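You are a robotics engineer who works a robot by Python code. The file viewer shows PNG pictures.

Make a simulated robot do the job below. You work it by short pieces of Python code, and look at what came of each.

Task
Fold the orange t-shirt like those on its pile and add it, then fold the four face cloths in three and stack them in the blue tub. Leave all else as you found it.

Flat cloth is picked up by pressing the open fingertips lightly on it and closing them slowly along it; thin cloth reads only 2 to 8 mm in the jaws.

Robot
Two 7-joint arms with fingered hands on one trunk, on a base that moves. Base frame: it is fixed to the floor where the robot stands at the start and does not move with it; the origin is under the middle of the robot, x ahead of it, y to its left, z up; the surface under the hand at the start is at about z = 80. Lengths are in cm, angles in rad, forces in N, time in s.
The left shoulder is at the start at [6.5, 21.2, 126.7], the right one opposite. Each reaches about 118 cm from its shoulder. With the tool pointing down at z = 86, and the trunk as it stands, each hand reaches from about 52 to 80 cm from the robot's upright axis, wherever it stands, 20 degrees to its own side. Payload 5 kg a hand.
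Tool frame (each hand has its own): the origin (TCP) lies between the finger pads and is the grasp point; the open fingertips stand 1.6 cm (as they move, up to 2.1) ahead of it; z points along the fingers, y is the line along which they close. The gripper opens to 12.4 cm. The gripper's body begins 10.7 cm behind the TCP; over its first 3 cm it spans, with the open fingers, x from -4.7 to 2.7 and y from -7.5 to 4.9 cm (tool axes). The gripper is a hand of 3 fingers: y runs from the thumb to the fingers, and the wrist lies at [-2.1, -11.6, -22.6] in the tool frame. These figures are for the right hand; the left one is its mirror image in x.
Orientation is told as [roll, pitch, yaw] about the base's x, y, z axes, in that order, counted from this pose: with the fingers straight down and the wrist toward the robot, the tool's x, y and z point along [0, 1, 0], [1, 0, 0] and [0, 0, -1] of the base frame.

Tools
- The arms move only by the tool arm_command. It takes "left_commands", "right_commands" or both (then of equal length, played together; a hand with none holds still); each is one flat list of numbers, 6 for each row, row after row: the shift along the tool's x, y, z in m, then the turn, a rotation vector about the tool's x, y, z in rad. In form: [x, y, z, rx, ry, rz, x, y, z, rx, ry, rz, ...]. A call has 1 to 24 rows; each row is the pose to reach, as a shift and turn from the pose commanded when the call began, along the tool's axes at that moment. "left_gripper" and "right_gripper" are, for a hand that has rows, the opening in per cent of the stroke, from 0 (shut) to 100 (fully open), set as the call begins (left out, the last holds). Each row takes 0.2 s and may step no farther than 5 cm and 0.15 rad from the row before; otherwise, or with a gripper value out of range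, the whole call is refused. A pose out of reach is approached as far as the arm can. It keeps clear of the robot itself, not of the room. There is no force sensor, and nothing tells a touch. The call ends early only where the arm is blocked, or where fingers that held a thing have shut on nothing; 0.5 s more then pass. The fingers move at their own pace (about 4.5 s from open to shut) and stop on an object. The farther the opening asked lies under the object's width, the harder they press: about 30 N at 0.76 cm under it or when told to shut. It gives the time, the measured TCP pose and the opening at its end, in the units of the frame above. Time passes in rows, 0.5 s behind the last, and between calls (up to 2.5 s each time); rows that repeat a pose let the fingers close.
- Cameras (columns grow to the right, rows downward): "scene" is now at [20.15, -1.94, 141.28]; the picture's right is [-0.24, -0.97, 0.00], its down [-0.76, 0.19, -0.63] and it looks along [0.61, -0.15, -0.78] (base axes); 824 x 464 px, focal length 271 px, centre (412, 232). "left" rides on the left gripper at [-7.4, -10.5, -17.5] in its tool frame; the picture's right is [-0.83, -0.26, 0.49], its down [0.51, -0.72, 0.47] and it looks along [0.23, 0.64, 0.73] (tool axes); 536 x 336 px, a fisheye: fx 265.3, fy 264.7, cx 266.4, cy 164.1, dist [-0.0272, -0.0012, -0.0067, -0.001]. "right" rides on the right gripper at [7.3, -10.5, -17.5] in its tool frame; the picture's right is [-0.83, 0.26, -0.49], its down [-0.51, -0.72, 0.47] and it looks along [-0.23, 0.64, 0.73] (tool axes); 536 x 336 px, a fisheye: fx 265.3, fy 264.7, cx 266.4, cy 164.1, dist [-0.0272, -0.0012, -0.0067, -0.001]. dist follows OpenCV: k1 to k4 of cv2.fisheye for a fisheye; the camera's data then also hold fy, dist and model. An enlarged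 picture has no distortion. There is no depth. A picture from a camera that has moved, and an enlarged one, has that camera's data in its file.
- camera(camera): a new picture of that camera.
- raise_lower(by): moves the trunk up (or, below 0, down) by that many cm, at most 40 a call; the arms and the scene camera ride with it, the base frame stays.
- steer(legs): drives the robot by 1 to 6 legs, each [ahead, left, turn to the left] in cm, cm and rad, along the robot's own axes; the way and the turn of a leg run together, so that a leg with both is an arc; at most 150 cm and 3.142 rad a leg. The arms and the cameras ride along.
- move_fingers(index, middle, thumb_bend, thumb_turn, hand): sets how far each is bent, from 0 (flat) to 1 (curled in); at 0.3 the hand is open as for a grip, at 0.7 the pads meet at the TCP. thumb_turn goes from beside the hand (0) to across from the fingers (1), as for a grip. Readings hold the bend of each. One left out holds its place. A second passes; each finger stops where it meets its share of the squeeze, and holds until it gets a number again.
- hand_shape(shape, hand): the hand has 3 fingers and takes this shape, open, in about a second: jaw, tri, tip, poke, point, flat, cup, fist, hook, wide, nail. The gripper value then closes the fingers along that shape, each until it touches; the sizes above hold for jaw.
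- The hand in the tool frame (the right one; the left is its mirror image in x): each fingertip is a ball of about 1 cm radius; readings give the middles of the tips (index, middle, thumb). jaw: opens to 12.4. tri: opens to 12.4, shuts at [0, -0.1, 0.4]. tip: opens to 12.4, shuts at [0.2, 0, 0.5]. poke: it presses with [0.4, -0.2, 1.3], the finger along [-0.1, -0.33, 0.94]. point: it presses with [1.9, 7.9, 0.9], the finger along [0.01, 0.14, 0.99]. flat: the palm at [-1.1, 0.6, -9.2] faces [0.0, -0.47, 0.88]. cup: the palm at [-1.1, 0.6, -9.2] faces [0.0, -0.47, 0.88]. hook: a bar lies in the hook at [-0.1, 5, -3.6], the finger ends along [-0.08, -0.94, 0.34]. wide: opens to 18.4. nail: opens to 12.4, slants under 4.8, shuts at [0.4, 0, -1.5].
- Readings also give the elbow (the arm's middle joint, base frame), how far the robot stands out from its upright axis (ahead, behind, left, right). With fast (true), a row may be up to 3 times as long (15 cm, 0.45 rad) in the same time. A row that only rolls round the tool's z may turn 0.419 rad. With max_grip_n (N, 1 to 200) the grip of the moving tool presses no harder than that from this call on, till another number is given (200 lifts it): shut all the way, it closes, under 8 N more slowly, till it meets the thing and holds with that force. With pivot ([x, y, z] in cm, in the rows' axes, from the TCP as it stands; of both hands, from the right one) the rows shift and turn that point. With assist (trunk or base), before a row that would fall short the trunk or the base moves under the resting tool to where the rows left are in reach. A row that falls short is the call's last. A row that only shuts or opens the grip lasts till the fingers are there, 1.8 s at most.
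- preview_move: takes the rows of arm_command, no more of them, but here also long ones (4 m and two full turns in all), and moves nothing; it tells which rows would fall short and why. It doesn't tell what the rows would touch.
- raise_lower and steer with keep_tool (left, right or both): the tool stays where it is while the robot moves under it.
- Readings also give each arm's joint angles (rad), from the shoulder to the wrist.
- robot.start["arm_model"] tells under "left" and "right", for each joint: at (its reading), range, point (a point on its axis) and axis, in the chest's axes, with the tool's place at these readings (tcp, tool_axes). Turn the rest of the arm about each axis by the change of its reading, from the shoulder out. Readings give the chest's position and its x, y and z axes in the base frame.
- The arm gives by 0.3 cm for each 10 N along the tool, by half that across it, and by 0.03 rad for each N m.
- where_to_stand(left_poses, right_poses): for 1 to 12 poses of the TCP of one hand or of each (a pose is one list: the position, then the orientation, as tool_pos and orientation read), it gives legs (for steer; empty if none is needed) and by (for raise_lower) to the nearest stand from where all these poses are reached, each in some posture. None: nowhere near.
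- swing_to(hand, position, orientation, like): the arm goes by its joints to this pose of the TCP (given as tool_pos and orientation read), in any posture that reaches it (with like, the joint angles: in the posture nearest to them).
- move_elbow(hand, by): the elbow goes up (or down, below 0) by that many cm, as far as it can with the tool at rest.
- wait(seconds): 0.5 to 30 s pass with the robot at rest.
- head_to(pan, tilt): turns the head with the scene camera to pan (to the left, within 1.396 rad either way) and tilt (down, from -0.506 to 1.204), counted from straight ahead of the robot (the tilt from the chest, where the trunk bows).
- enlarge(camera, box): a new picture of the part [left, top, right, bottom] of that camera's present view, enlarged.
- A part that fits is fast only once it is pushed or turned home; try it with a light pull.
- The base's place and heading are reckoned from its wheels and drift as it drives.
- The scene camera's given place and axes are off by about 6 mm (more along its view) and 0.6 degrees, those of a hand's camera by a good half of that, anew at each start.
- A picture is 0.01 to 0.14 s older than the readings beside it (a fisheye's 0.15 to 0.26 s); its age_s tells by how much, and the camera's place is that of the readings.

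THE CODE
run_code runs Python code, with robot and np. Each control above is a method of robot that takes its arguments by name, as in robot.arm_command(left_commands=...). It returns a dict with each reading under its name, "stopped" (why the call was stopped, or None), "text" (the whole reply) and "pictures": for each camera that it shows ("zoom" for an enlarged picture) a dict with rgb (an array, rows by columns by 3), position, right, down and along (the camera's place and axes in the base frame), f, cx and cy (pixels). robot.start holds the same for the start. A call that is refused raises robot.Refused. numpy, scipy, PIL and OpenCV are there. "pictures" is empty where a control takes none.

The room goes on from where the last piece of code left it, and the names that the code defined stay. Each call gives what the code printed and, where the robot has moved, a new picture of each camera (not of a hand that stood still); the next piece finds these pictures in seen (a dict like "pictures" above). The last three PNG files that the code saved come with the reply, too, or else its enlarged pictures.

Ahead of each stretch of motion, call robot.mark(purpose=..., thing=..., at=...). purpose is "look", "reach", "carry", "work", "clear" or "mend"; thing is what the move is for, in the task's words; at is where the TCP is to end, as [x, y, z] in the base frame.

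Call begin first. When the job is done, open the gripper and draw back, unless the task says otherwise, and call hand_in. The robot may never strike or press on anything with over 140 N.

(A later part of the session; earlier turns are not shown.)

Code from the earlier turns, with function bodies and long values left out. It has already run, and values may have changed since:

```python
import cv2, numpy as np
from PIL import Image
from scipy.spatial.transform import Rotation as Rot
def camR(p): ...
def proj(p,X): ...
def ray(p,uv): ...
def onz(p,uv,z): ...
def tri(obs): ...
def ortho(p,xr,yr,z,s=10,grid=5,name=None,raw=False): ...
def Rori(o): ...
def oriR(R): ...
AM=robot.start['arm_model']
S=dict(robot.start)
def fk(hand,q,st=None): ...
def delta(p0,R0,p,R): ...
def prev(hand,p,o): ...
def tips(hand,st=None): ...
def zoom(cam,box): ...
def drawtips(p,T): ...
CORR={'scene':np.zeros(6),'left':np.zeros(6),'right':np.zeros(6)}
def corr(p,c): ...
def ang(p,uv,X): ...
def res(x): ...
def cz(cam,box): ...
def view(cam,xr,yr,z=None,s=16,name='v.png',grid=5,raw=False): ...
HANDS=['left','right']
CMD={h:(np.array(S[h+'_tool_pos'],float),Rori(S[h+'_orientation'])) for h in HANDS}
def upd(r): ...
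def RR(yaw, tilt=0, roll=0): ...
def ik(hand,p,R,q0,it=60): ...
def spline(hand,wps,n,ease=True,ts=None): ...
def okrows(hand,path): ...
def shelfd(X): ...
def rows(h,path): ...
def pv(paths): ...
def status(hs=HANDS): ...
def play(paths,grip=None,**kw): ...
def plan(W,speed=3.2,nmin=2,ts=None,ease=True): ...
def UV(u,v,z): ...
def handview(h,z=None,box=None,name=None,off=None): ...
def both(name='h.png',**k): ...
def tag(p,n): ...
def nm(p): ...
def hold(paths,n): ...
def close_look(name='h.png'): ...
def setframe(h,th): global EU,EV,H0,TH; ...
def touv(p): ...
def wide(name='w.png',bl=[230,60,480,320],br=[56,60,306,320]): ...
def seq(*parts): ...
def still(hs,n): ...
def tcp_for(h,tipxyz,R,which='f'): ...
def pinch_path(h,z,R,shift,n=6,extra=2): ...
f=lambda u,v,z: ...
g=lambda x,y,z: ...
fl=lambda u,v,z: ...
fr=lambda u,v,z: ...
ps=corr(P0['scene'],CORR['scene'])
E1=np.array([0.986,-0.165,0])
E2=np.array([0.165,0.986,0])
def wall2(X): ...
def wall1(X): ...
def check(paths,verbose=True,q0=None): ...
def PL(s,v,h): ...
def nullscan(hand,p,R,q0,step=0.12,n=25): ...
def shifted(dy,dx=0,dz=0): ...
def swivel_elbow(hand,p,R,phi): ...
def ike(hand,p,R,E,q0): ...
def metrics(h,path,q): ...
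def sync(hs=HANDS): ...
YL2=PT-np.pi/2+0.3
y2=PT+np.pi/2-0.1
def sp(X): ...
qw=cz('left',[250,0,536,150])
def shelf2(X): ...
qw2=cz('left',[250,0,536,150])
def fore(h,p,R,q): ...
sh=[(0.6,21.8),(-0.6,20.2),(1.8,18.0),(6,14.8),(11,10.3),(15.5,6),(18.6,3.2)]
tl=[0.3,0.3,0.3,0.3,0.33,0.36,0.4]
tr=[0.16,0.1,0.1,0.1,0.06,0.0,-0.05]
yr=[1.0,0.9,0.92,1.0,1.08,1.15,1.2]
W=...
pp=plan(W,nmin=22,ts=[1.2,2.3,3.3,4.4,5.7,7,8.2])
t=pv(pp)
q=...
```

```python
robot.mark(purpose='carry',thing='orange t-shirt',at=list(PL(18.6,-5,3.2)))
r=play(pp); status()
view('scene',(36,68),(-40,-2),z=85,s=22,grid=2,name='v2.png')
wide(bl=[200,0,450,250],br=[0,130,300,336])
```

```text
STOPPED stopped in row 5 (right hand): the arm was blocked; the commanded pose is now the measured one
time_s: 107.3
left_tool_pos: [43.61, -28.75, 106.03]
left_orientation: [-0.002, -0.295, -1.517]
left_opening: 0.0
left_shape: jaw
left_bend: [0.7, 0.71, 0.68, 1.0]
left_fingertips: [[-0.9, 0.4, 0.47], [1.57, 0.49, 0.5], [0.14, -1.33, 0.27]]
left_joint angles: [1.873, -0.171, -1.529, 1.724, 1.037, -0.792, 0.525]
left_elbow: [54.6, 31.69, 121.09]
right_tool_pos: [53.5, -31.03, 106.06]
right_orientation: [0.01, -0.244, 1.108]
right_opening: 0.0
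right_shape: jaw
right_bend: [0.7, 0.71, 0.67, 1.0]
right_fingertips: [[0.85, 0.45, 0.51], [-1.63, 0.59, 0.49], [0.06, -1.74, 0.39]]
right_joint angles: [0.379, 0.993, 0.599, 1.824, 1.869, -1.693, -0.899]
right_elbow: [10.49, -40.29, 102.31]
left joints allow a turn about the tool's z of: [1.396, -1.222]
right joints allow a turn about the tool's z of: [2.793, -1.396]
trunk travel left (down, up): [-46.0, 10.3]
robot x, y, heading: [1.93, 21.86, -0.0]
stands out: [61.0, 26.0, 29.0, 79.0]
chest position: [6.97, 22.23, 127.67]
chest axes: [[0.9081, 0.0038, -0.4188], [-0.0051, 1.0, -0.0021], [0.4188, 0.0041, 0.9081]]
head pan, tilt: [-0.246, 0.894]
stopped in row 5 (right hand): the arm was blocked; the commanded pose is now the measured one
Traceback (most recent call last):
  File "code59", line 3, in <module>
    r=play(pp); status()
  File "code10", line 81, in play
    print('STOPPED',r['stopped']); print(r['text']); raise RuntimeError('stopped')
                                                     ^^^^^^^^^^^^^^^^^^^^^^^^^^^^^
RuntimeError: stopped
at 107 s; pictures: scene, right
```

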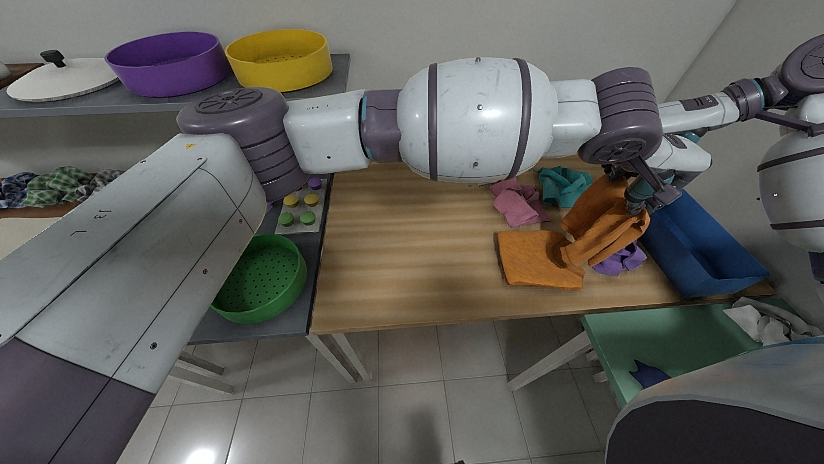

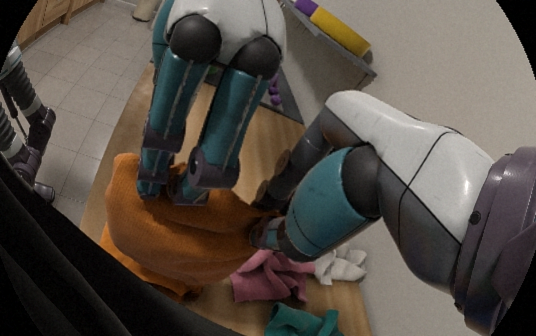

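```python
sync(); CH0=list(S['chest position'])
def shelf2(X):
    d=X-np.array([24.9,-48.7,0]); return np.linalg.norm([max(0,d@E1),max(0,d@E2),max(0,111.5-X[2],X[2]-125)])
PROF=[(0,7),(0.12,6.5),(0.25,5),(0.38,5),(0.5,6.3),(0.58,7.5),(0.66,7.8),(0.74,7),(0.85,5),(1,6)]
def armclear(h,q,f):
    P=fk(h,q)[2]; return min([f(P[3]+(P[5]-P[3])*a)-r_ for a,r_ in PROF]+[f(P[1]+(P[3]-P[1])*a)-7 for a in(.3,.5,.7,.85)])
print('now',armclear('right',S['right_joint angles'],shelf2),'before',armclear('right',[0.431,0.984,0.565,1.759,1.965,-1.74,-0.995],shelf2),sp(CMD['left'][0]),sp(CMD['right'][0]))
sh=[(3.6,21.3),(4.6,18.7),(5.3,15.6),(7,13.2)]
tl=[0.3,0.3,0.3,0.3]; tr=[0.22,0.2,0.16,0.1]; yr=[1.22,1.25,1.25,1.25]
W={'left':[(PL(s,-5.0,h_),RR(YL2,a)) for (s,h_),a in zip(sh,tl)],'right':[(PL(s,5.3,h_+0.35),RR(y_,a)) for (s,h_),a,y_ in zip(sh,tr,yr)]}
pp=plan(W,nmin=12,ts=[1,2,3,4]); print(pv(pp))
q=np.array(S['right_joint angles'])
for p,R in pp['right']:
    q,e=ik('right',p,R,q); print('%.1f'%armclear('right',q,shelf2),fk('right',q)[2][3],q[5].round(2))
```

```text
now 0.544646049605868 before 0.7069730604527278 [ 1.38 -4.56 22.33] [ 1.57  5.59 22.36]
every row is in reach
0.9 [ 10.95 -40.21 102.52] -1.7
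1.2 [ 11.18 -40.3  102.68] -1.7
1.5 [ 11.48 -40.39 102.87] -1.7
1.7 [ 11.81 -40.48 103.06] -1.71
2.1 [ 11.8  -40.33 102.8 ] -1.7
2.6 [ 11.7  -40.08 102.37] -1.7
3.1 [ 11.43 -39.87 101.99] -1.69
3.6 [ 11.22 -39.68 101.66] -1.68
4.1 [ 11.16 -39.62 101.56] -1.66
4.3 [ 11.19 -39.59 101.52] -1.65
4.4 [ 11.24 -39.58 101.5 ] -1.65
4.5 [ 11.31 -39.57 101.5 ] -1.64
at 109 s; pictures: scene
```

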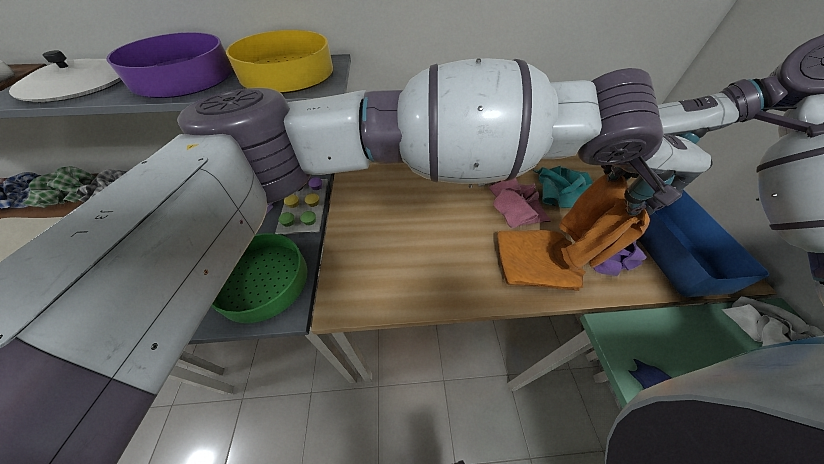

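```python
sh=[(4.0,21.0),(4.8,18.5),(5.4,15.6),(7,13.2)]
tr=[0.32,0.32,0.28,0.2]; yr=[1.17,1.2,1.22,1.22]
W={'left':[(PL(s,-5.0,h_),RR(YL2,a)) for (s,h_),a in zip(sh,tl)],'right':[(PL(s,5.3,h_+0.35),RR(y_,a)) for (s,h_),a,y_ in zip(sh,tr,yr)]}
pp=plan(W,nmin=11,ts=[1,2,3,4])
q=np.array(S['right_joint angles'])
for p,R in pp['right'][::2]:
    q,e=ik('right',p,R,q); print('%.1f'%armclear('right',q,shelf2),fk('right',q)[2][3],q[5].round(2))
robot.mark(purpose='carry',thing='orange t-shirt',at=list(PL(18.6,-5,3.2)))
r=play(pp); status(); print(S['chest position'])
Image.fromarray(cz('scene',[490,170,660,300])['rgb']).save('h2.png')
wide(bl=[220,130,470,336],br=[30,130,300,336])
```

```text
0.8 [ 10.86 -39.93 102.04] -1.69
1.5 [ 11.07 -39.21 100.9 ] -1.68
2.2 [ 11.04 -38.48  99.8 ] -1.68
3.3 [ 10.73 -38.04  99.15] -1.67
4.3 [ 10.6  -38.04  99.14] -1.65
5.0 [ 10.67 -38.09  99.22] -1.64
left pos [44.28, -23.41, 96.9] lag [-0.27 -0.21  0.  ] rot [ 0.5  0.2 -0.1] open 0.0 elbow [54.51, 37.6, 115.19] q [ 1.76 -0.04 -1.62  1.81  0.9  -0.72  0.53]
   tips [[-0.9, 0.4, 0.47], [1.57, 0.49, 0.5], [0.14, -1.33, 0.27]] z [96.56 96.57 96.26] bend [0.7, 0.71, 0.68, 1.0]
right pos [54.24, -25.85, 97.32] lag [-0.3  -0.16  0.07] rot [-1.4  0.1 -0.9] open 0.0 elbow [10.5, -38.2, 98.89] q [ 0.38  0.92  0.44  1.86  1.78 -1.64 -1.02]
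   tips [[0.85, 0.45, 0.51], [-1.63, 0.59, 0.49], [0.06, -1.74, 0.39]] z [96.92 96.97 96.57] bend [0.7, 0.71, 0.67, 1.0]
[6.63, 21.98, 127.61]
at 112 s; pictures: scene, right, left, h2.png, w.png
```

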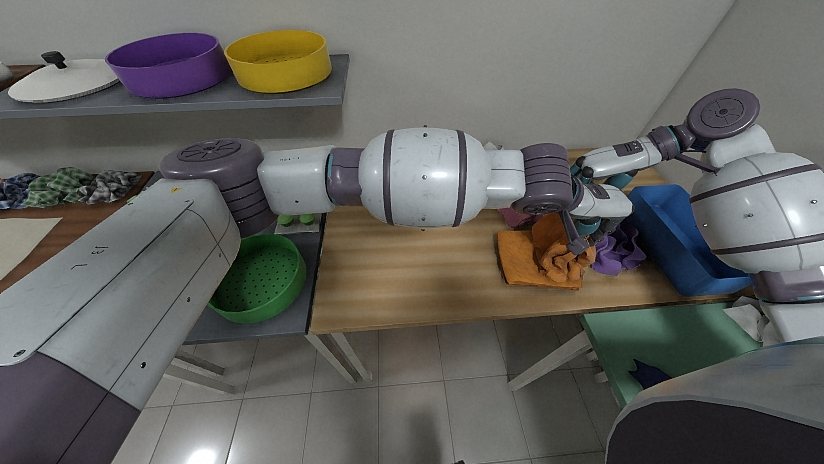

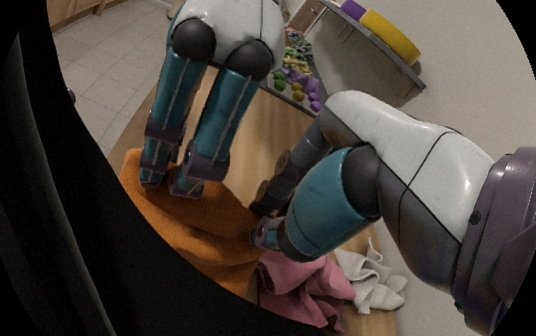

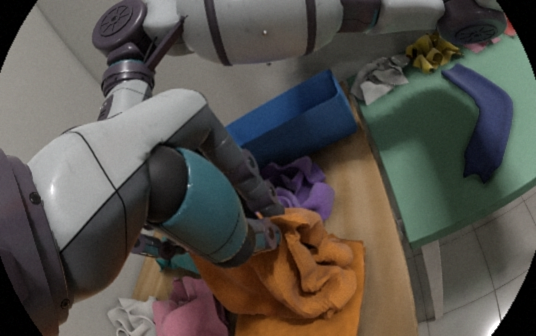

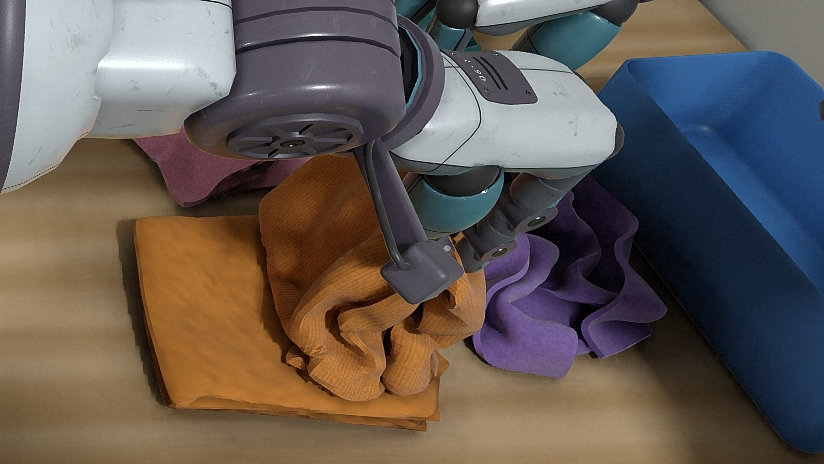

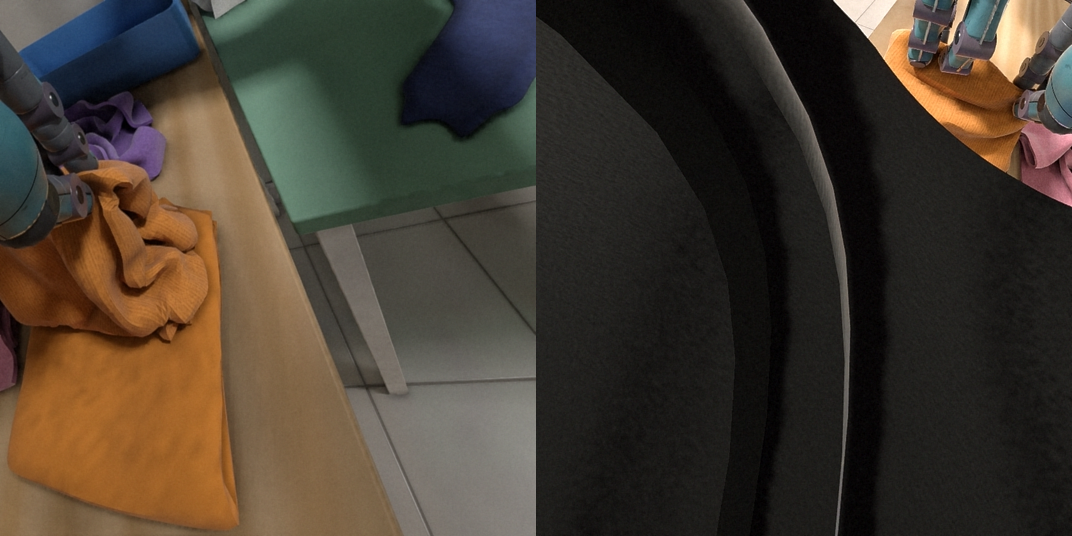

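```python
sync(); CH0=list(S['chest position'])
AM['left']['range'][1][0]=-0.2
def sim(h,path,q,f=None):
    c=99;me=0;ez=999
    for p,R in path:
        q,e=ik(h,p,R,q); me=max(me,e); ez=min(ez,fk(h,q)[2][3][2])
        if f: c=min(c,armclear(h,q,f))
    return c,me,ez,q
sh=[(7,24),(-4,23.5),(-3,20.5),(3,18),(10,12.5),(18.6,3.2)]
for dx,dy in [(0,10),(0,14),(0,18),(-5,14),(4,14)]:
  for tlt,yw in [(0.1,1.22),(0.25,1.22),(0.1,1.0)]:
    W={'left':[(PL(s,-5.0,h_),RR(YL2,0.3)) for (s,h_) in sh],'right':[(PL(s,5.3,h_+0.35),RR(yw,tlt)) for (s,h_) in sh]}
    pp=plan(W,nmin=20); q={h:np.array(S[h+'_joint angles']) for h in HANDS}
    for a in np.linspace(0,1,8):
        shifted(dy*a,dx*a)
        for h in HANDS: q[h]=ik(h,*CMD[h],q[h])[0]
    c,me,ez,qq=sim('right',pp['right'],q['right'],shelf2); c2,me2,ez2,q2=sim('left',pp['left'],q['left'])
    print(dx,dy,tlt,yw,'clear %.1f err %.3f | left err %.3f'%(c,me,me2),fk('right',qq)[2][3],fk('left',q2)[2][3])
shifted(0)
print(robot.where_to_stand(left_poses=[list(map(float,np.r_[p,oriR(R)])) for p,R in W['left']],right_poses=[list(map(float,np.r_[p,oriR(R)])) for p,R in W['right']])['text'])
```

```text
0 10 0.1 1.22 clear 0.9 err 0.001 | left err 0.449 [ 10.63 -33.32 108.09] [ 52.07  49.98 107.33]
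0 10 0.25 1.22 clear -0.5 err 0.001 | left err 0.449 [  9.3  -31.93 105.03] [ 52.07  49.98 107.33]
0 10 0.1 1.0 clear 0.5 err 0.001 | left err 0.449 [  8.16 -29.43 100.67] [ 52.07  49.98 107.33]
0 14 0.1 1.22 clear 2.3 err 0.000 | left err 0.556 [ 10.5  -30.66 111.65] [ 51.82  49.97 107.84]
0 14 0.25 1.22 clear 0.9 err 0.001 | left err 0.556 [  9.4  -29.85 109.3 ] [ 51.82  49.97 107.84]
0 14 0.1 1.0 clear 1.6 err 0.001 | left err 0.556 [  7.72 -26.96 103.21] [ 51.82  49.97 107.84]
0 18 0.1 1.22 clear 3.7 err 0.000 | left err 0.719 [ 10.67 -27.39 114.07] [ 50.14  50.14 105.98]
0 18 0.25 1.22 clear 2.2 err 0.001 | left err 0.719 [  9.94 -27.05 112.8 ] [ 50.14  50.14 105.98]
0 18 0.1 1.0 clear 3.0 err 0.001 | left err 0.719 [  7.74 -23.59 104.37] [ 50.14  50.14 105.98]
-5 14 0.1 1.22 clear 2.4 err 0.001 | left err 0.554 [ 10.34 -28.37 107.03] [ 43.14  49.68 101.07]
-5 14 0.25 1.22 clear 0.9 err 0.001 | left err 0.554 [  9.35 -28.44 106.87] [ 43.14  49.68 101.07]
-5 14 0.1 1.0 clear 1.8 err 0.001 | left err 0.554 [  8.38 -24.46  99.66] [ 43.14  49.68 101.07]
4 14 0.1 1.22 clear 2.4 err 0.000 | left err 0.582 [ 12.22 -32.74 120.51] [ 55.23  49.64 106.65]
4 14 0.25 1.22 clear 0.9 err 0.000 | left err 0.582 [ 10.69 -32.16 117.27] [ 55.23  49.64 106.65]
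4 14 0.1 1.0 clear 1.8 err 0.001 | left err 0.582 [  7.54 -27.63 104.99] [ 55.23  49.64 106.65]
legs: []
by: -10.0
at 112 s; pictures: scene
```

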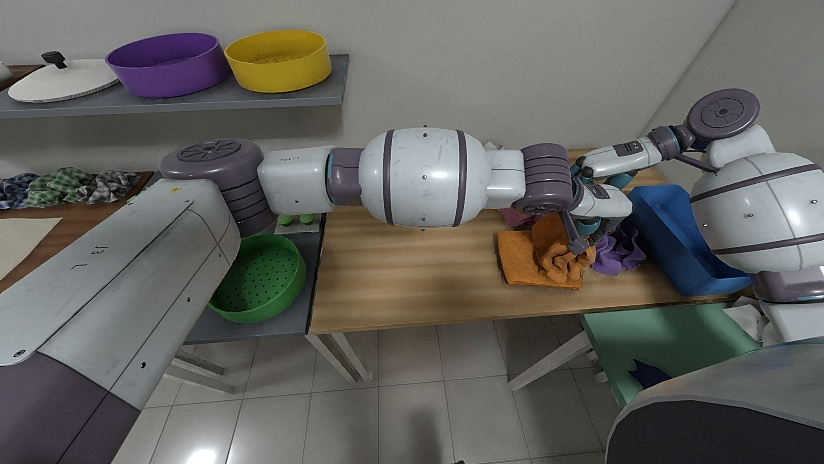

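```python
AX0=np.array(S['chest axes']); BP=np.array(S['robot x, y, heading'])
def moved(dx,dy,dth):
    Rz=Rot.from_euler('z',dth).as_matrix(); c=np.r_[BP[:2],0]
    S['chest position']=list(Rz@(np.array(CH0)-c)+c+[dx,dy,0]); S['chest axes']=(AX0@Rz.T).tolist()
def ik(hand,p,R,q0,it=60):
    q=np.array(q0,float); lim=np.array(AM[hand]['range'])
    for i in range(it):
        pp,Rr,P,A=fk(hand,q)
        e=np.r_[(p-pp)/30,Rot.from_matrix(R@Rr.T).as_rotvec()]
        if np.linalg.norm(e)<1e-3: break
        J=np.vstack([np.cross(A,pp-P).T/30,A.T]); w=np.ones(7)
        for k in range(3):
            Jw=J*w; dq=w*(Jw.T@np.linalg.solve(Jw@Jw.T+1e-3*np.eye(6),e))
            v=np.maximum(lim[:,0]+.02-(q+dq),0)*(dq<0)+np.maximum(q+dq-lim[:,1]+.02,0)*(dq>0); v=v*w
            if v.max()<=0: break
            w[v.argmax()]=0
        q=np.clip(q+dq*min(1,0.3/max(abs(dq).max(),1e-9)),lim[:,0],lim[:,1])
    return q,np.linalg.norm(e)
keep=dict(CMD)
up={'left':(PL(9,-5,23.5),RR(YL2,0.3)),'right':(PL(9,5.3,23.85),RR(1.22,0.15))}
pu=plan({h:[up[h]] for h in HANDS},nmin=6); qu={h:sim(h,pu[h],np.array(S[h+'_joint angles']),shelf2) for h in HANDS}; print(qu['right'])
CMD.update(up)
sh=[(-4,23.5),(-3,20.5),(3,18),(10,12.5),(18.6,3.2)]
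for dx,dy,dth in [(0,10,-0.4),(0,14,-0.4),(0,14,-0.55),(0,18,-0.55),(4,14,-0.45)]:
  for tlt,yw in [(0.05,1.22),(0.05,1.0)]:
    W={'left':[(PL(s,-5.0,h_),RR(YL2,0.3)) for (s,h_) in sh],'right':[(PL(s,5.3,h_+0.35),RR(yw,tlt)) for (s,h_) in sh]}
    pp=plan(W,nmin=20); q={h:qu[h][3] for h in HANDS}
    for a in np.linspace(0,1,10):
        moved(dx*a,dy*a,dth*a)
        for h in HANDS: q[h]=ik(h,*CMD[h],q[h])[0]
    c,me,ez,qq=sim('right',pp['right'],q['right'],shelf2); c2,me2,ez2,q2=sim('left',pp['left'],q['left'])
    print(dx,dy,dth,yw,'clear %.1f err %.3f | left err %.3f'%(c,me,me2),fk('right',q['right'])[2][3],fk('right',qq)[2][3],qq,fk('left',q2)[2][3])
moved(0,0,0); CMD.update(keep)
```

```text
(np.float64(1.0532543049740237), np.float64(0.0005845890273889464), np.float64(99.39950725510656), array([ 0.53,  1.06,  0.37,  1.93,  1.85, -1.66, -0.81]))
0 10 -0.4 1.22 clear 1.2 err 0.001 | left err 0.001 [ 12.72 -32.5  108.37] [ 11.05 -32.02 106.31] [ 1.28  0.86 -0.89  1.62  1.73 -1.32 -1.08] [ 60.85  48.2  109.44]
0 10 -0.4 1.0 clear 0.7 err 0.001 | left err 0.001 [ 12.72 -32.5  108.37] [  8.85 -29.63 101.12] [ 1.09  0.81 -0.63  1.7   1.52 -1.33 -0.86] [ 60.85  48.2  109.44]
0 14 -0.4 1.22 clear 2.7 err 0.001 | left err 0.001 [ 12.04 -29.71 110.91] [ 10.76 -29.64 109.82] [ 1.38  0.91 -1.03  1.55  1.84 -1.28 -1.18] [ 60.63  48.26 109.49]
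0 14 -0.4 1.0 clear 1.9 err 0.001 | left err 0.001 [ 12.04 -29.71 110.91] [  8.3  -27.5  104.04] [ 1.15  0.87 -0.71  1.63  1.62 -1.29 -0.94] [ 60.63  48.26 109.49]
0 14 -0.55 1.22 clear 3.2 err 0.001 | left err 0.001 [ 11.52 -28.89 112.64] [ 10.7  -28.08 109.65] [ 1.5   0.72 -1.15  1.45  1.84 -1.3  -1.2 ] [ 63.17  47.44 109.52]
0 14 -0.55 1.0 clear 2.2 err 0.001 | left err 0.001 [ 11.52 -28.89 112.64] [  8.26 -26.22 104.18] [ 1.31  0.7  -0.89  1.54  1.61 -1.31 -0.96] [ 63.17  47.44 109.52]
0 18 -0.55 1.22 clear 5.0 err 0.001 | left err 0.001 [ 11.77 -25.41 114.65] [ 10.93 -25.37 113.54] [ 1.62  0.75 -1.32  1.36  1.97 -1.26 -1.31] [ 62.74  47.59 109.56]
0 18 -0.55 1.0 clear 3.7 err 0.001 | left err 0.001 [ 11.77 -25.41 114.65] [  8.08 -23.88 107.36] [ 1.4   0.75 -1.    1.45  1.72 -1.27 -1.05] [ 62.74  47.59 109.56]
4 14 -0.45 1.22 clear 2.6 err 0.001 | left err 0.001 [ 12.18 -30.08 110.43] [ 10.78 -30.02 109.54] [ 1.36  0.92 -1.03  1.62  1.83 -1.28 -1.17] [ 65.05  46.82 108.65]
4 14 -0.45 1.0 clear 1.7 err 0.001 | left err 0.001 [ 12.18 -30.08 110.43] [  8.3  -27.89 104.12] [ 1.14  0.88 -0.73  1.7   1.63 -1.29 -0.93] [ 65.05  46.82 108.65]
at 112 s; pictures: none, as the robot has not moved
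```

```python
print(tri([(qw,(104,201.5)),(qw2,(123.5,181))]),onz(qw2,(150,291),114.7),onz(qw,(122,282),114.7))
def shelf2(X):
    d=X-np.array([24.9,-48.7,0]); a=np.linalg.norm([max(0,d@E1),max(0,d@E2),max(0,111.5-X[2],X[2]-114.7)])
    d=X-np.array([20.5,-50,0]); b=np.linalg.norm([max(0,d@E1),max(0,d@E2),max(0,114-X[2],X[2]-127)])
    return min(a,b)
keep=dict(CMD); CMD.update(up)
for dx,dy,dth in [(0,10,-0.4),(0,14,-0.5)]:
  for ez in [118,126,134]:
    W={'left':[(PL(s,-5.0,h_),RR(YL2,0.3)) for (s,h_) in sh],'right':[(PL(s,5.3,h_+0.35),RR(1.22,0.0)) for (s,h_) in sh]}
    pp=plan(W,nmin=20); q={h:qu[h][3] for h in HANDS}
    for a in np.linspace(0,1,10):
        moved(dx*a,dy*a,dth*a)
        for h in HANDS: q[h]=ik(h,*CMD[h],q[h])[0]
    qq=q['right']; cmin=99
    for phi in np.arange(1.0,2.4,0.08):
        qq,e,E=ike('right',*CMD['right'],swivel_elbow('right',*CMD['right'],phi),qq); cmin=min(cmin,armclear('right',qq,shelf2))
        if E[2]>ez: break
    c,me,e_,q3=sim('right',pp['right'],qq,shelf2)
    print(dx,dy,dth,E,qq,'swivel clear %.1f path clear %.1f err %.3f'%(cmin,c,me),fk('right',q3)[2][3],q3)
moved(0,0,0); CMD.update(keep)
```

```text
(array([ 18.37, -50.65, 123.35]), [0.0, 0.0]) [ 19.16 -48.7  114.7 ] [ 18.65 -50.62 114.7 ]
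0 10 -0.4 [  8.37 -36.86 120.22] [ 1.69  1.05 -1.1   1.54  2.14 -1.43 -1.15] swivel clear 3.0 path clear 3.0 err 0.001 [ 12.02 -34.51 113.31] [ 1.52  0.93 -1.25  1.63  1.85 -1.16 -1.08]
0 10 -0.4 [  7.65 -37.44 127.2 ] [ 2.02  1.09 -1.56  1.54  2.33 -1.3  -1.26] swivel clear 3.0 path clear 3.0 err 0.001 [ 13.71 -35.72 121.38] [ 1.84  0.95 -1.7   1.63  2.07 -0.98 -1.17]
0 10 -0.4 [  8.08 -36.78 134.2 ] [ 2.34  1.05 -2.03  1.54  2.54 -1.18 -1.4 ] swivel clear 3.0 path clear 5.5 err 0.001 [ 16.61 -34.99 129.31] [ 2.14  0.88 -2.14  1.63  2.35 -0.81 -1.33]
0 14 -0.5 [  9.11 -31.71 118.93] [ 1.71  0.88 -1.07  1.38  2.09 -1.54 -1.22] swivel clear 7.8 path clear 7.2 err 0.001 [ 11.21 -29.2  111.49] [ 1.53  0.79 -1.21  1.5   1.83 -1.27 -1.17]
0 14 -0.5 [  8.02 -32.63 127.23] [ 2.01  0.93 -1.56  1.38  2.34 -1.37 -1.34] swivel clear 7.8 path clear 6.8 err 0.001 [ 12.73 -30.94 120.81] [ 1.84  0.82 -1.69  1.5   2.11 -1.05 -1.27]
0 14 -0.5 [  8.79 -31.62 135.56] [ 2.32  0.89 -2.06  1.38  2.63 -1.24 -1.52] swivel clear 7.8 path clear 8.3 err 0.001 [ 16.04 -30.   129.81] [ 2.14  0.74 -2.16  1.5   2.46 -0.87 -1.46]
at 112 s; pictures: none, as the robot has not moved
```

```python
up={'left':[(PL(10,-5,18),RR(YL2,0.3)),(PL(11,-5,24),RR(YL2,0.3))],'right':[(PL(10,5.3,18.35),RR(1.22,0.12)),(PL(11,5.3,24.35),RR(1.22,0.08))]}
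pu=plan(up,nmin=8,ts=[1,2]); print(sim('right',pu['right'],np.array(S['right_joint angles']),shelf2))
robot.mark(purpose='mend',thing='orange t-shirt',at=list(pu['left'][-1][0]))
r=play(pu); status()
def leg(dx,dy,th):
    hd=S['robot x, y, heading'][2]; c,s=np.cos(hd),np.sin(hd); d=np.array([c*dx+s*dy,-s*dx+c*dy])
    M=np.array([[np.sin(th),-(1-np.cos(th))],[1-np.cos(th),np.sin(th)]])/th if abs(th)>1e-3 else np.eye(2)
    v=np.linalg.solve(M,d); return [float(v[0]),float(v[1]),float(th)]
r=robot.steer(legs=[leg(0,14,-0.5)],keep_tool='both'); upd(r); print(r['stopped'],S['robot x, y, heading']); status(); sync()
print(armclear('right',S['right_joint angles'],shelf2))
```

```text
(np.float64(0.21645383824763886), np.float64(0.0009334123665663753), np.float64(99.29668515014413), array([ 0.6 ,  1.09,  0.28,  1.96,  1.82, -1.65, -0.75]))
left pos [45.44, -19.31, 107.64] lag [-0.08  0.01 -0.06] rot [-0.2 -0.   0.1] open 0.0 elbow [56.1, 41.7, 122.5] q [ 1.9   0.04 -1.52  1.92  1.09 -0.78  0.51]
   tips [[-0.9, 0.4, 0.47], [1.57, 0.49, 0.5], [0.14, -1.33, 0.27]] z [107.31 107.31 106.99] bend [0.7, 0.71, 0.68, 1.0]
right pos [55.45, -21.77, 108.04] lag [-0.06  0.04 -0.01] rot [ 0.3 -0.   0.2] open 0.0 elbow [15.8, -41.98, 106.49] q [ 0.6   1.09  0.28  1.97  1.81 -1.65 -0.74]
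   tips [[0.85, 0.45, 0.51], [-1.56, 0.46, 0.5], [0.06, -1.74, 0.39]] z [107.57 107.58 107.52] bend [0.7, 0.71, 0.67, 1.0]
None [1.59, 36.48, -0.487]
left pos [45.56, -18.89, 107.6] lag [ 0.04  0.43 -0.1 ] rot [-0.  -0.1 -0.3] open 0.0 elbow [63.48, 39.7, 121.62] q [ 1.88  0.31 -1.46  1.87  0.92 -0.88  0.71]
   tips [[-0.9, 0.4, 0.47], [1.57, 0.49, 0.5], [0.14, -1.33, 0.27]] z [107.27 107.26 106.95] bend [0.7, 0.71, 0.68, 1.0]
right pos [55.63, -21.37, 107.98] lag [ 0.12  0.44 -0.07] rot [ 0.3 -0.7 -0. ] open 0.0 elbow [15.51, -25.52, 107.59] q [ 1.41  0.63 -0.45  1.44  1.64 -1.87 -1.05]
   tips [[0.85, 0.45, 0.51], [-1.56, 0.46, 0.5], [0.06, -1.74, 0.39]] z [107.5  107.53 107.46] bend [0.7, 0.71, 0.67, 1.0]
14.454200780707918
at 119 s; pictures: scene, right, left
```

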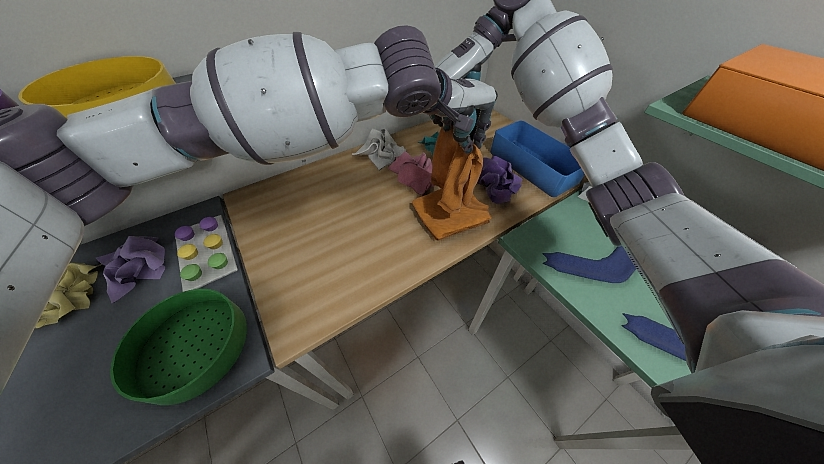

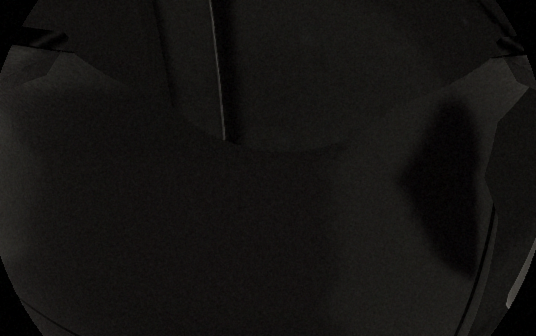

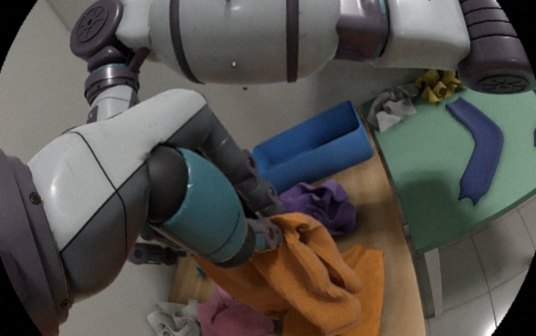

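```python
qs=cz('scene',[395,130,535,250]); Image.fromarray(qs['rgb']).save('h2.png')
ortho(qs,(36,68),(-40,-2),83.5,s=22,grid=2,name='v2.png')
pn=corr(seen['scene'],CORR['scene'])
print(onz(pn,(650,105),114.7),tri([(pn,(650,105)),(ps,(779,261))]))
ql=cz('left',[240,190,410,336]); Image.fromarray(ql['rgb']).save('w.png')
```

```text
[ 25.22 -48.75 114.7 ] (array([ 25.33, -49.97, 114.25]), [0.02, 0.02])
at 121 s; pictures: h2.png, v2.png, w.png
```

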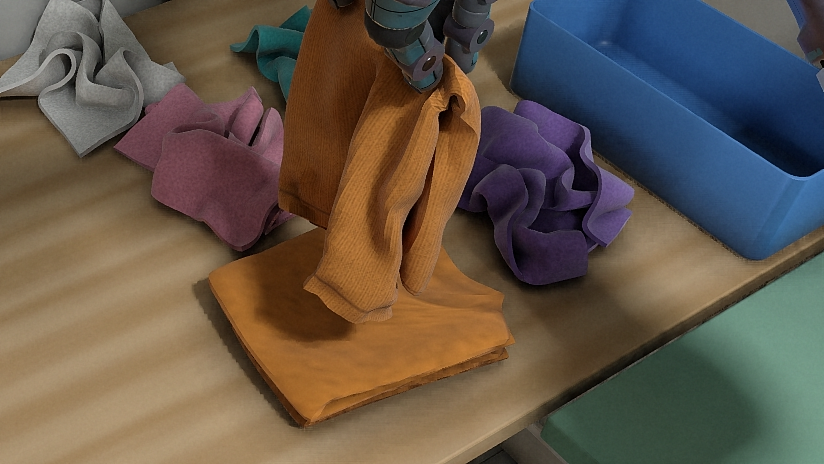

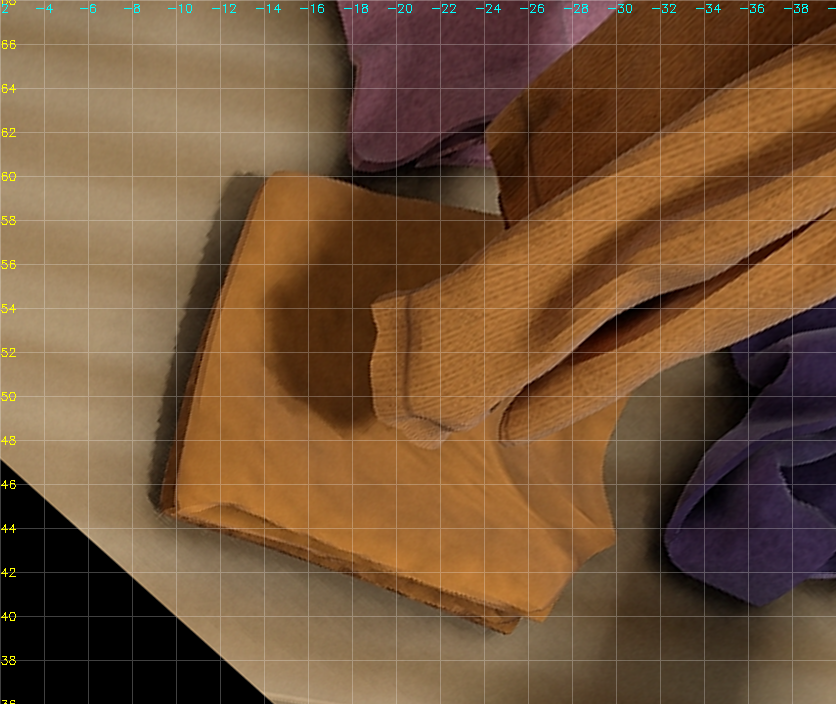

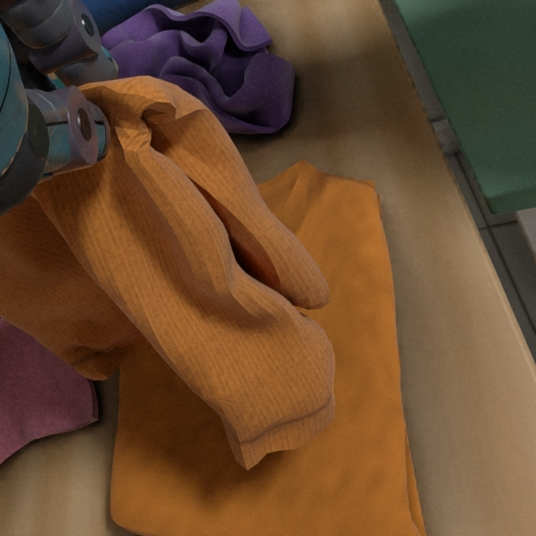

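```python
PE=np.array([47.8,-30.8])
for k,o in {'shoulderN':[(qs,(415,293)),(ql,(318,308))],'hemSeam':[(qs,(303,287)),(ql,(246,470))],'hemN':[(qs,(392,317)),(ql,(335,420))],'pileTipN':[(qs,(502,294)),(ql,(303,161))],'pileFL':[(qs,(210,277)),(ql,(113,520))]}.items():
    X,e=tri(o); print(k,X,e,sp(X))
print(sp(CMD['left'][0]),sp(CMD['right'][0]))
sh=[(-5.0,23.5),(-4.5,21.0),(-0.5,19.5),(4.5,17),(10,12.5),(15,7.5),(18.6,3.4)]
tl=[0.3,0.3,0.3,0.3,0.33,0.36,0.4]; tr=[0.05,0.03,0.0,0.0,0.0,-0.03,-0.08]
W={'left':[(PL(s,-5.0,h_),RR(YL2,a)) for (s,h_),a in zip(sh,tl)],'right':[(PL(s,5.3,h_+0.35),RR(1.22,a)) for (s,h_),a in zip(sh,tr)]}
pp=plan(W,nmin=24,ts=[3.5,4.5,5.6,6.8,8.2,9.6,10.8])
AM['right']['range'][5]=[-1.9,1.9]
for E in [[12,-29,114],[9,-31,120]]:
    q,e,EE=ike('right',*CMD['right'],np.array(E),S['right_joint angles']); print(EE,q,sim('right',pp['right'],q,shelf2))
AM['right']['range'][5]=[-1.76,1.76]
```

```text
shoulderN [ 42.8  -16.52  93.43] [0.08, 0.08] [12.64 -8.31  9.73]
hemSeam [ 47.98 -12.17  92.74] [0.5, 0.5] [18.11 -4.34  9.04]
hemN [ 42.88 -13.17  93.79] [0.69, 0.69] [15.91 -9.05 10.09]
pileTipN [ 41.93 -26.98  86.85] [0.22, 0.22] [ 2.28 -6.62  3.15]
pileFL [ 59.01 -14.08  83.88] [0.54, 0.54] [18.94  6.82  0.18]
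[11.01 -5.06 23.9 ] [11.05  5.31 24.28]
[ 11.86 -29.39 113.77] [ 1.55  0.78 -0.77  1.44  1.85 -1.67 -1.09] (np.float64(6.460342444257755), np.float64(0.0009481265289324071), np.float64(105.91026683086407), array([ 1.36,  0.71, -0.93,  1.51,  1.59, -1.45, -1.09]))
[  9.75 -31.42 120.09] [ 1.75  0.88 -1.11  1.44  2.04 -1.51 -1.15] (np.float64(6.665518610951222), np.float64(0.0009962836370800763), np.float64(112.82676928410689), array([ 1.57,  0.79, -1.26,  1.51,  1.77, -1.27, -1.11]))
at 121 s; pictures: none, as the robot has not moved
```

```python
sh=[(-4.5,23.3),(-5,19.2),(-1,18.7),(3,18.3),(7.5,15.5),(12,11.5),(16,6.8),(18.6,3.4)]
tl=[0.3,0.3,0.3,0.3,0.3,0.33,0.36,0.4]; tr=[0.03,0.0,0.0,0.0,0.0,0.0,-0.03,-0.08]
W={'left':[(PL(s,-5.0,h_),RR(YL2,a)) for (s,h_),a in zip(sh,tl)],'right':[(PL(s,5.3,h_+0.35),RR(1.22,a)) for (s,h_),a in zip(sh,tr)]}
robot.mark(purpose='carry',thing='orange t-shirt',at=list(PL(18.6,-5,3.4)))
r=robot.move_elbow(hand='right',by=12); upd(r); print(r['stopped'],S['right_elbow'],S['right_joint angles'])
pp=plan(W,nmin=24,ts=[3.5,4.7,5.7,6.7,7.9,9.2,10.5,11.6])
c=sim('right',pp['right'],np.array(S['right_joint angles']),shelf2); t=pv(pp); print(c,t,len(pp['left']))
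assert c[0]>4.5 and 'every row' in t
r=play(pp); status()
qs=cz('scene',[380,130,530,260]); Image.fromarray(qs['rgb']).save('h2.png')
ortho(qs,(36,68),(-40,-2),85,s=22,grid=2,name='v2.png')
wide(bl=[200,0,450,250],br=[0,130,300,336])
```

```text
None [10.11, -31.12, 119.11] [1.714, 0.862, -1.059, 1.436, 2.009, -1.538, -1.14]
(np.float64(6.397008316951773), np.float64(0.0009596022304356201), np.float64(111.70939356549009), array([ 1.54,  0.78, -1.21,  1.51,  1.75, -1.3 , -1.1 ])) every row is in reach 24
left pos [47.5, -11.49, 87.17] lag [0.04 0.05 0.07] rot [ 0.2  0.  -0.1] open 0.0 elbow [60.91, 50.39, 106.81] q [ 1.52  0.49 -1.54  1.92  0.47 -0.62  0.76]
   tips [[-0.9, 0.4, 0.47], [1.57, 0.49, 0.5], [0.14, -1.33, 0.27]] z [86.89 86.9  86.41] bend [0.7, 0.71, 0.68, 1.0]
right pos [57.42, -14.0, 87.54] lag [-0.03  0.04  0.09] rot [ 0.  -0.2  0. ] open 0.0 elbow [12.0, -28.68, 111.89] q [ 1.54  0.78 -1.21  1.51  1.75 -1.29 -1.1 ]
   tips [[0.85, 0.32, 0.44], [-1.56, 0.46, 0.5], [0.06, -1.74, 0.39]] z [87.07 87.01 87.29] bend [0.7, 0.71, 0.67, 1.0]
at 128 s; pictures: scene, right, left, h2.png, v2.png, w.png
```

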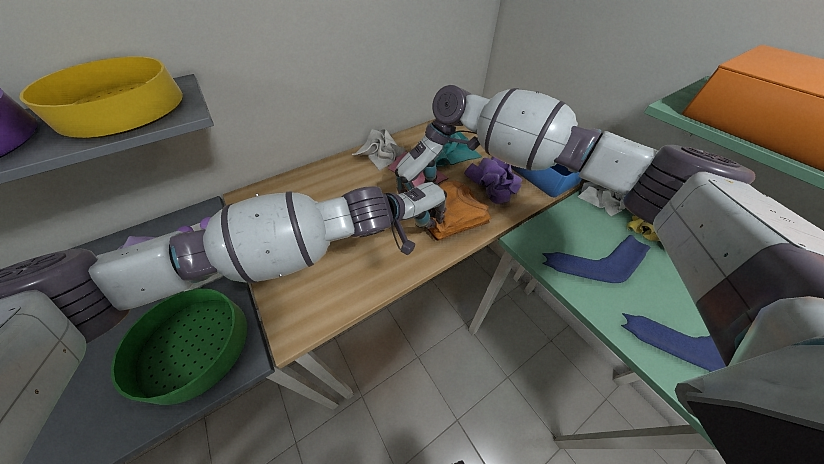

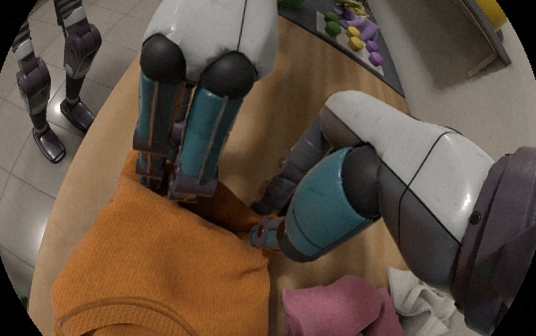

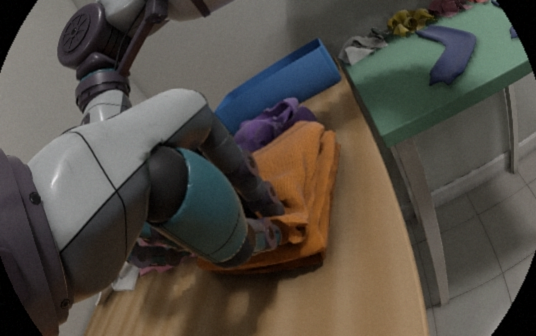

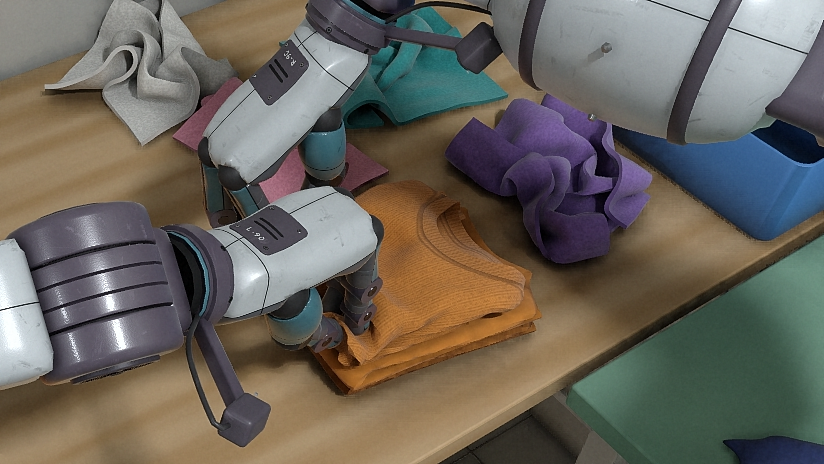

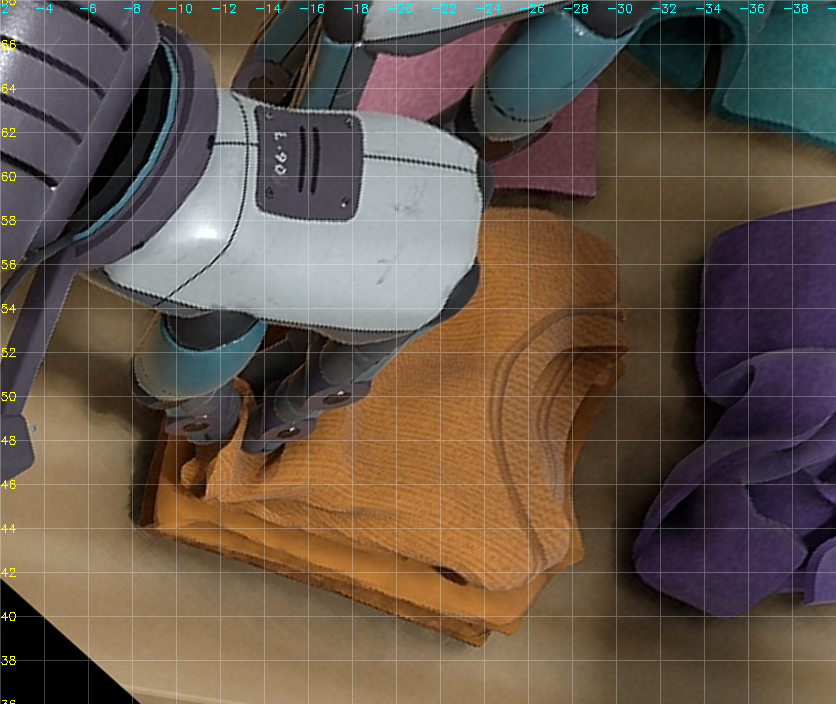

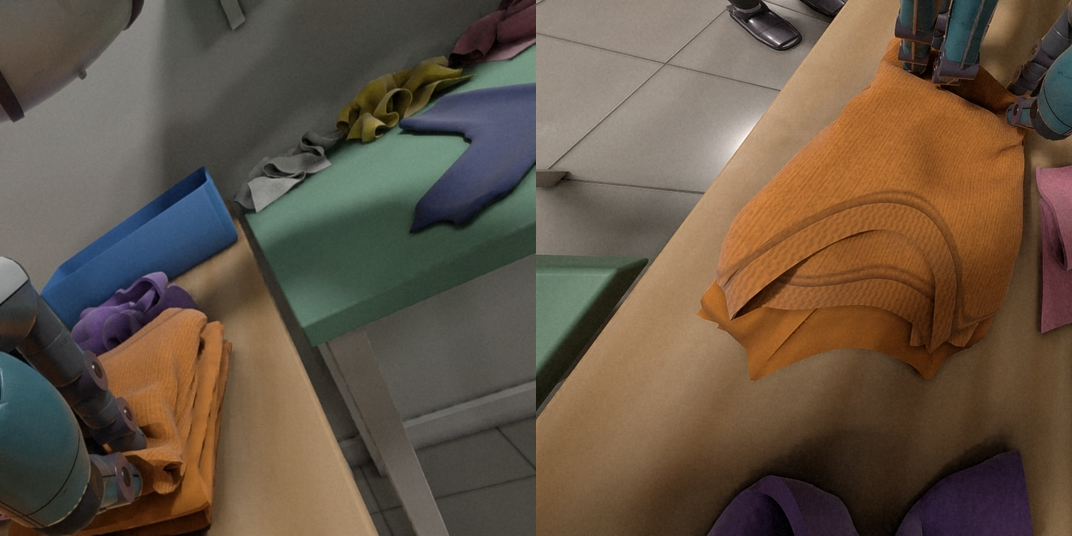

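```python
q1=cz('scene',[430,175,500,245]); Image.fromarray(q1['rgb']).save('h2.png')
q2=cz('left',[260,100,360,270]); q3=cz('right',[30,190,290,336])
Image.fromarray(np.hstack([q2['rgb'],q3['rgb']])).save('w.png')
ortho(q3,(36,68),(-40,-8),86,s=22,grid=2,name='v2.png');
```

```text
at 128 s; pictures: h2.png, w.png, v2.png
```

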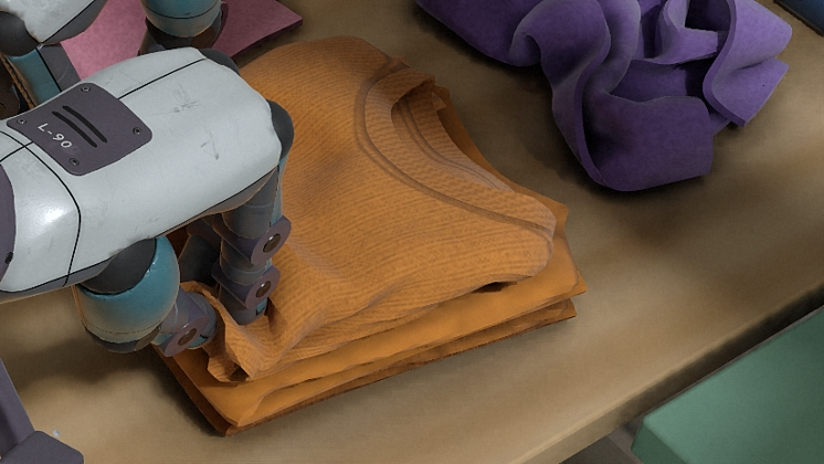

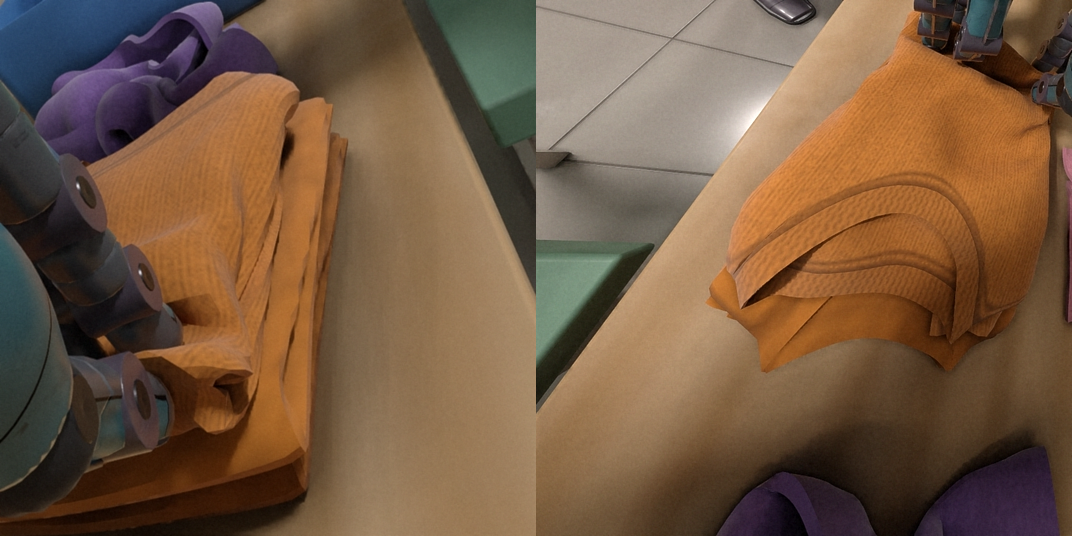

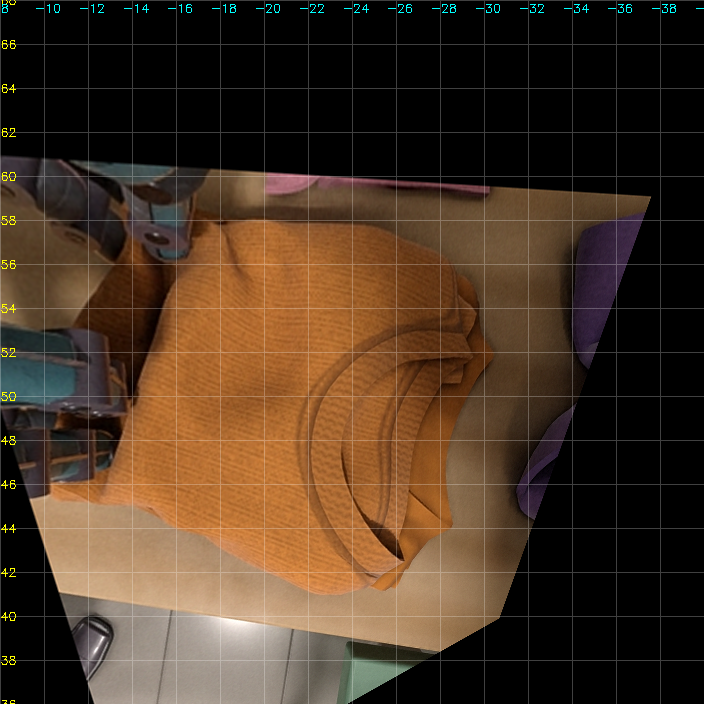

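```python
def laypath(sh,tl,tr,ts,n,yw=1.22):
    W={'left':[(PL(s,-5.3,h_),RR(YL2,a)) for (s,h_),a in zip(sh,tl)],'right':[(PL(s,5.2,h_+0.35),RR(yw,a)) for (s,h_),a in zip(sh,tr)]}
    return plan(W,nmin=n,ts=ts)
for trr in [0.0,-0.12]:
    pa=laypath([(13,12),(6,21),(-3,24),(-8.5,23.5)],[0.33,0.3,0.3,0.3],[-0.05,trr,trr,trr],[1,2.2,3.2,4],16)
    for E in [None,[10,-32,120]]:
        q=np.array(S['right_joint angles']) if E is None else ike('right',*CMD['right'],np.array(E),S['right_joint angles'])[0]
        c=sim('right',pa['right']+[(PL(-8.5,5.2,19.5),RR(1.22,trr))],q,shelf2); print(trr,E,c,fk('right',c[3])[2][3])
    print(pv(pa))
```

```text
0.0 None (np.float64(5.549320463252359), np.float64(0.0009201725797079857), np.float64(112.41649474236864), array([ 1.79,  0.88, -1.19,  1.01,  1.99, -1.69, -1.54])) [  9.7  -31.52 121.49]
0.0 [10, -32, 120] (np.float64(5.448111558746027), np.float64(0.0009631501780750971), np.float64(119.97776612539703), array([ 1.94,  0.9 , -1.48,  1.01,  2.16, -1.6 , -1.59])) [  9.26 -31.93 125.32]
every row is in reach
-0.12 None (np.float64(6.933956602946348), np.float64(0.0009201725797079857), np.float64(112.41649474236864), array([ 1.79,  0.89, -1.17,  1.08,  1.87, -1.69, -1.49])) [  9.53 -31.56 121.48]
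-0.12 [10, -32, 120] (np.float64(6.568710090270254), np.float64(0.0009631501780750971), np.float64(119.97776612539703), array([ 1.97,  0.91, -1.52,  1.08,  2.07, -1.57, -1.54])) [  8.96 -32.03 126.33]
every row is in reach
at 128 s; pictures: scene
```

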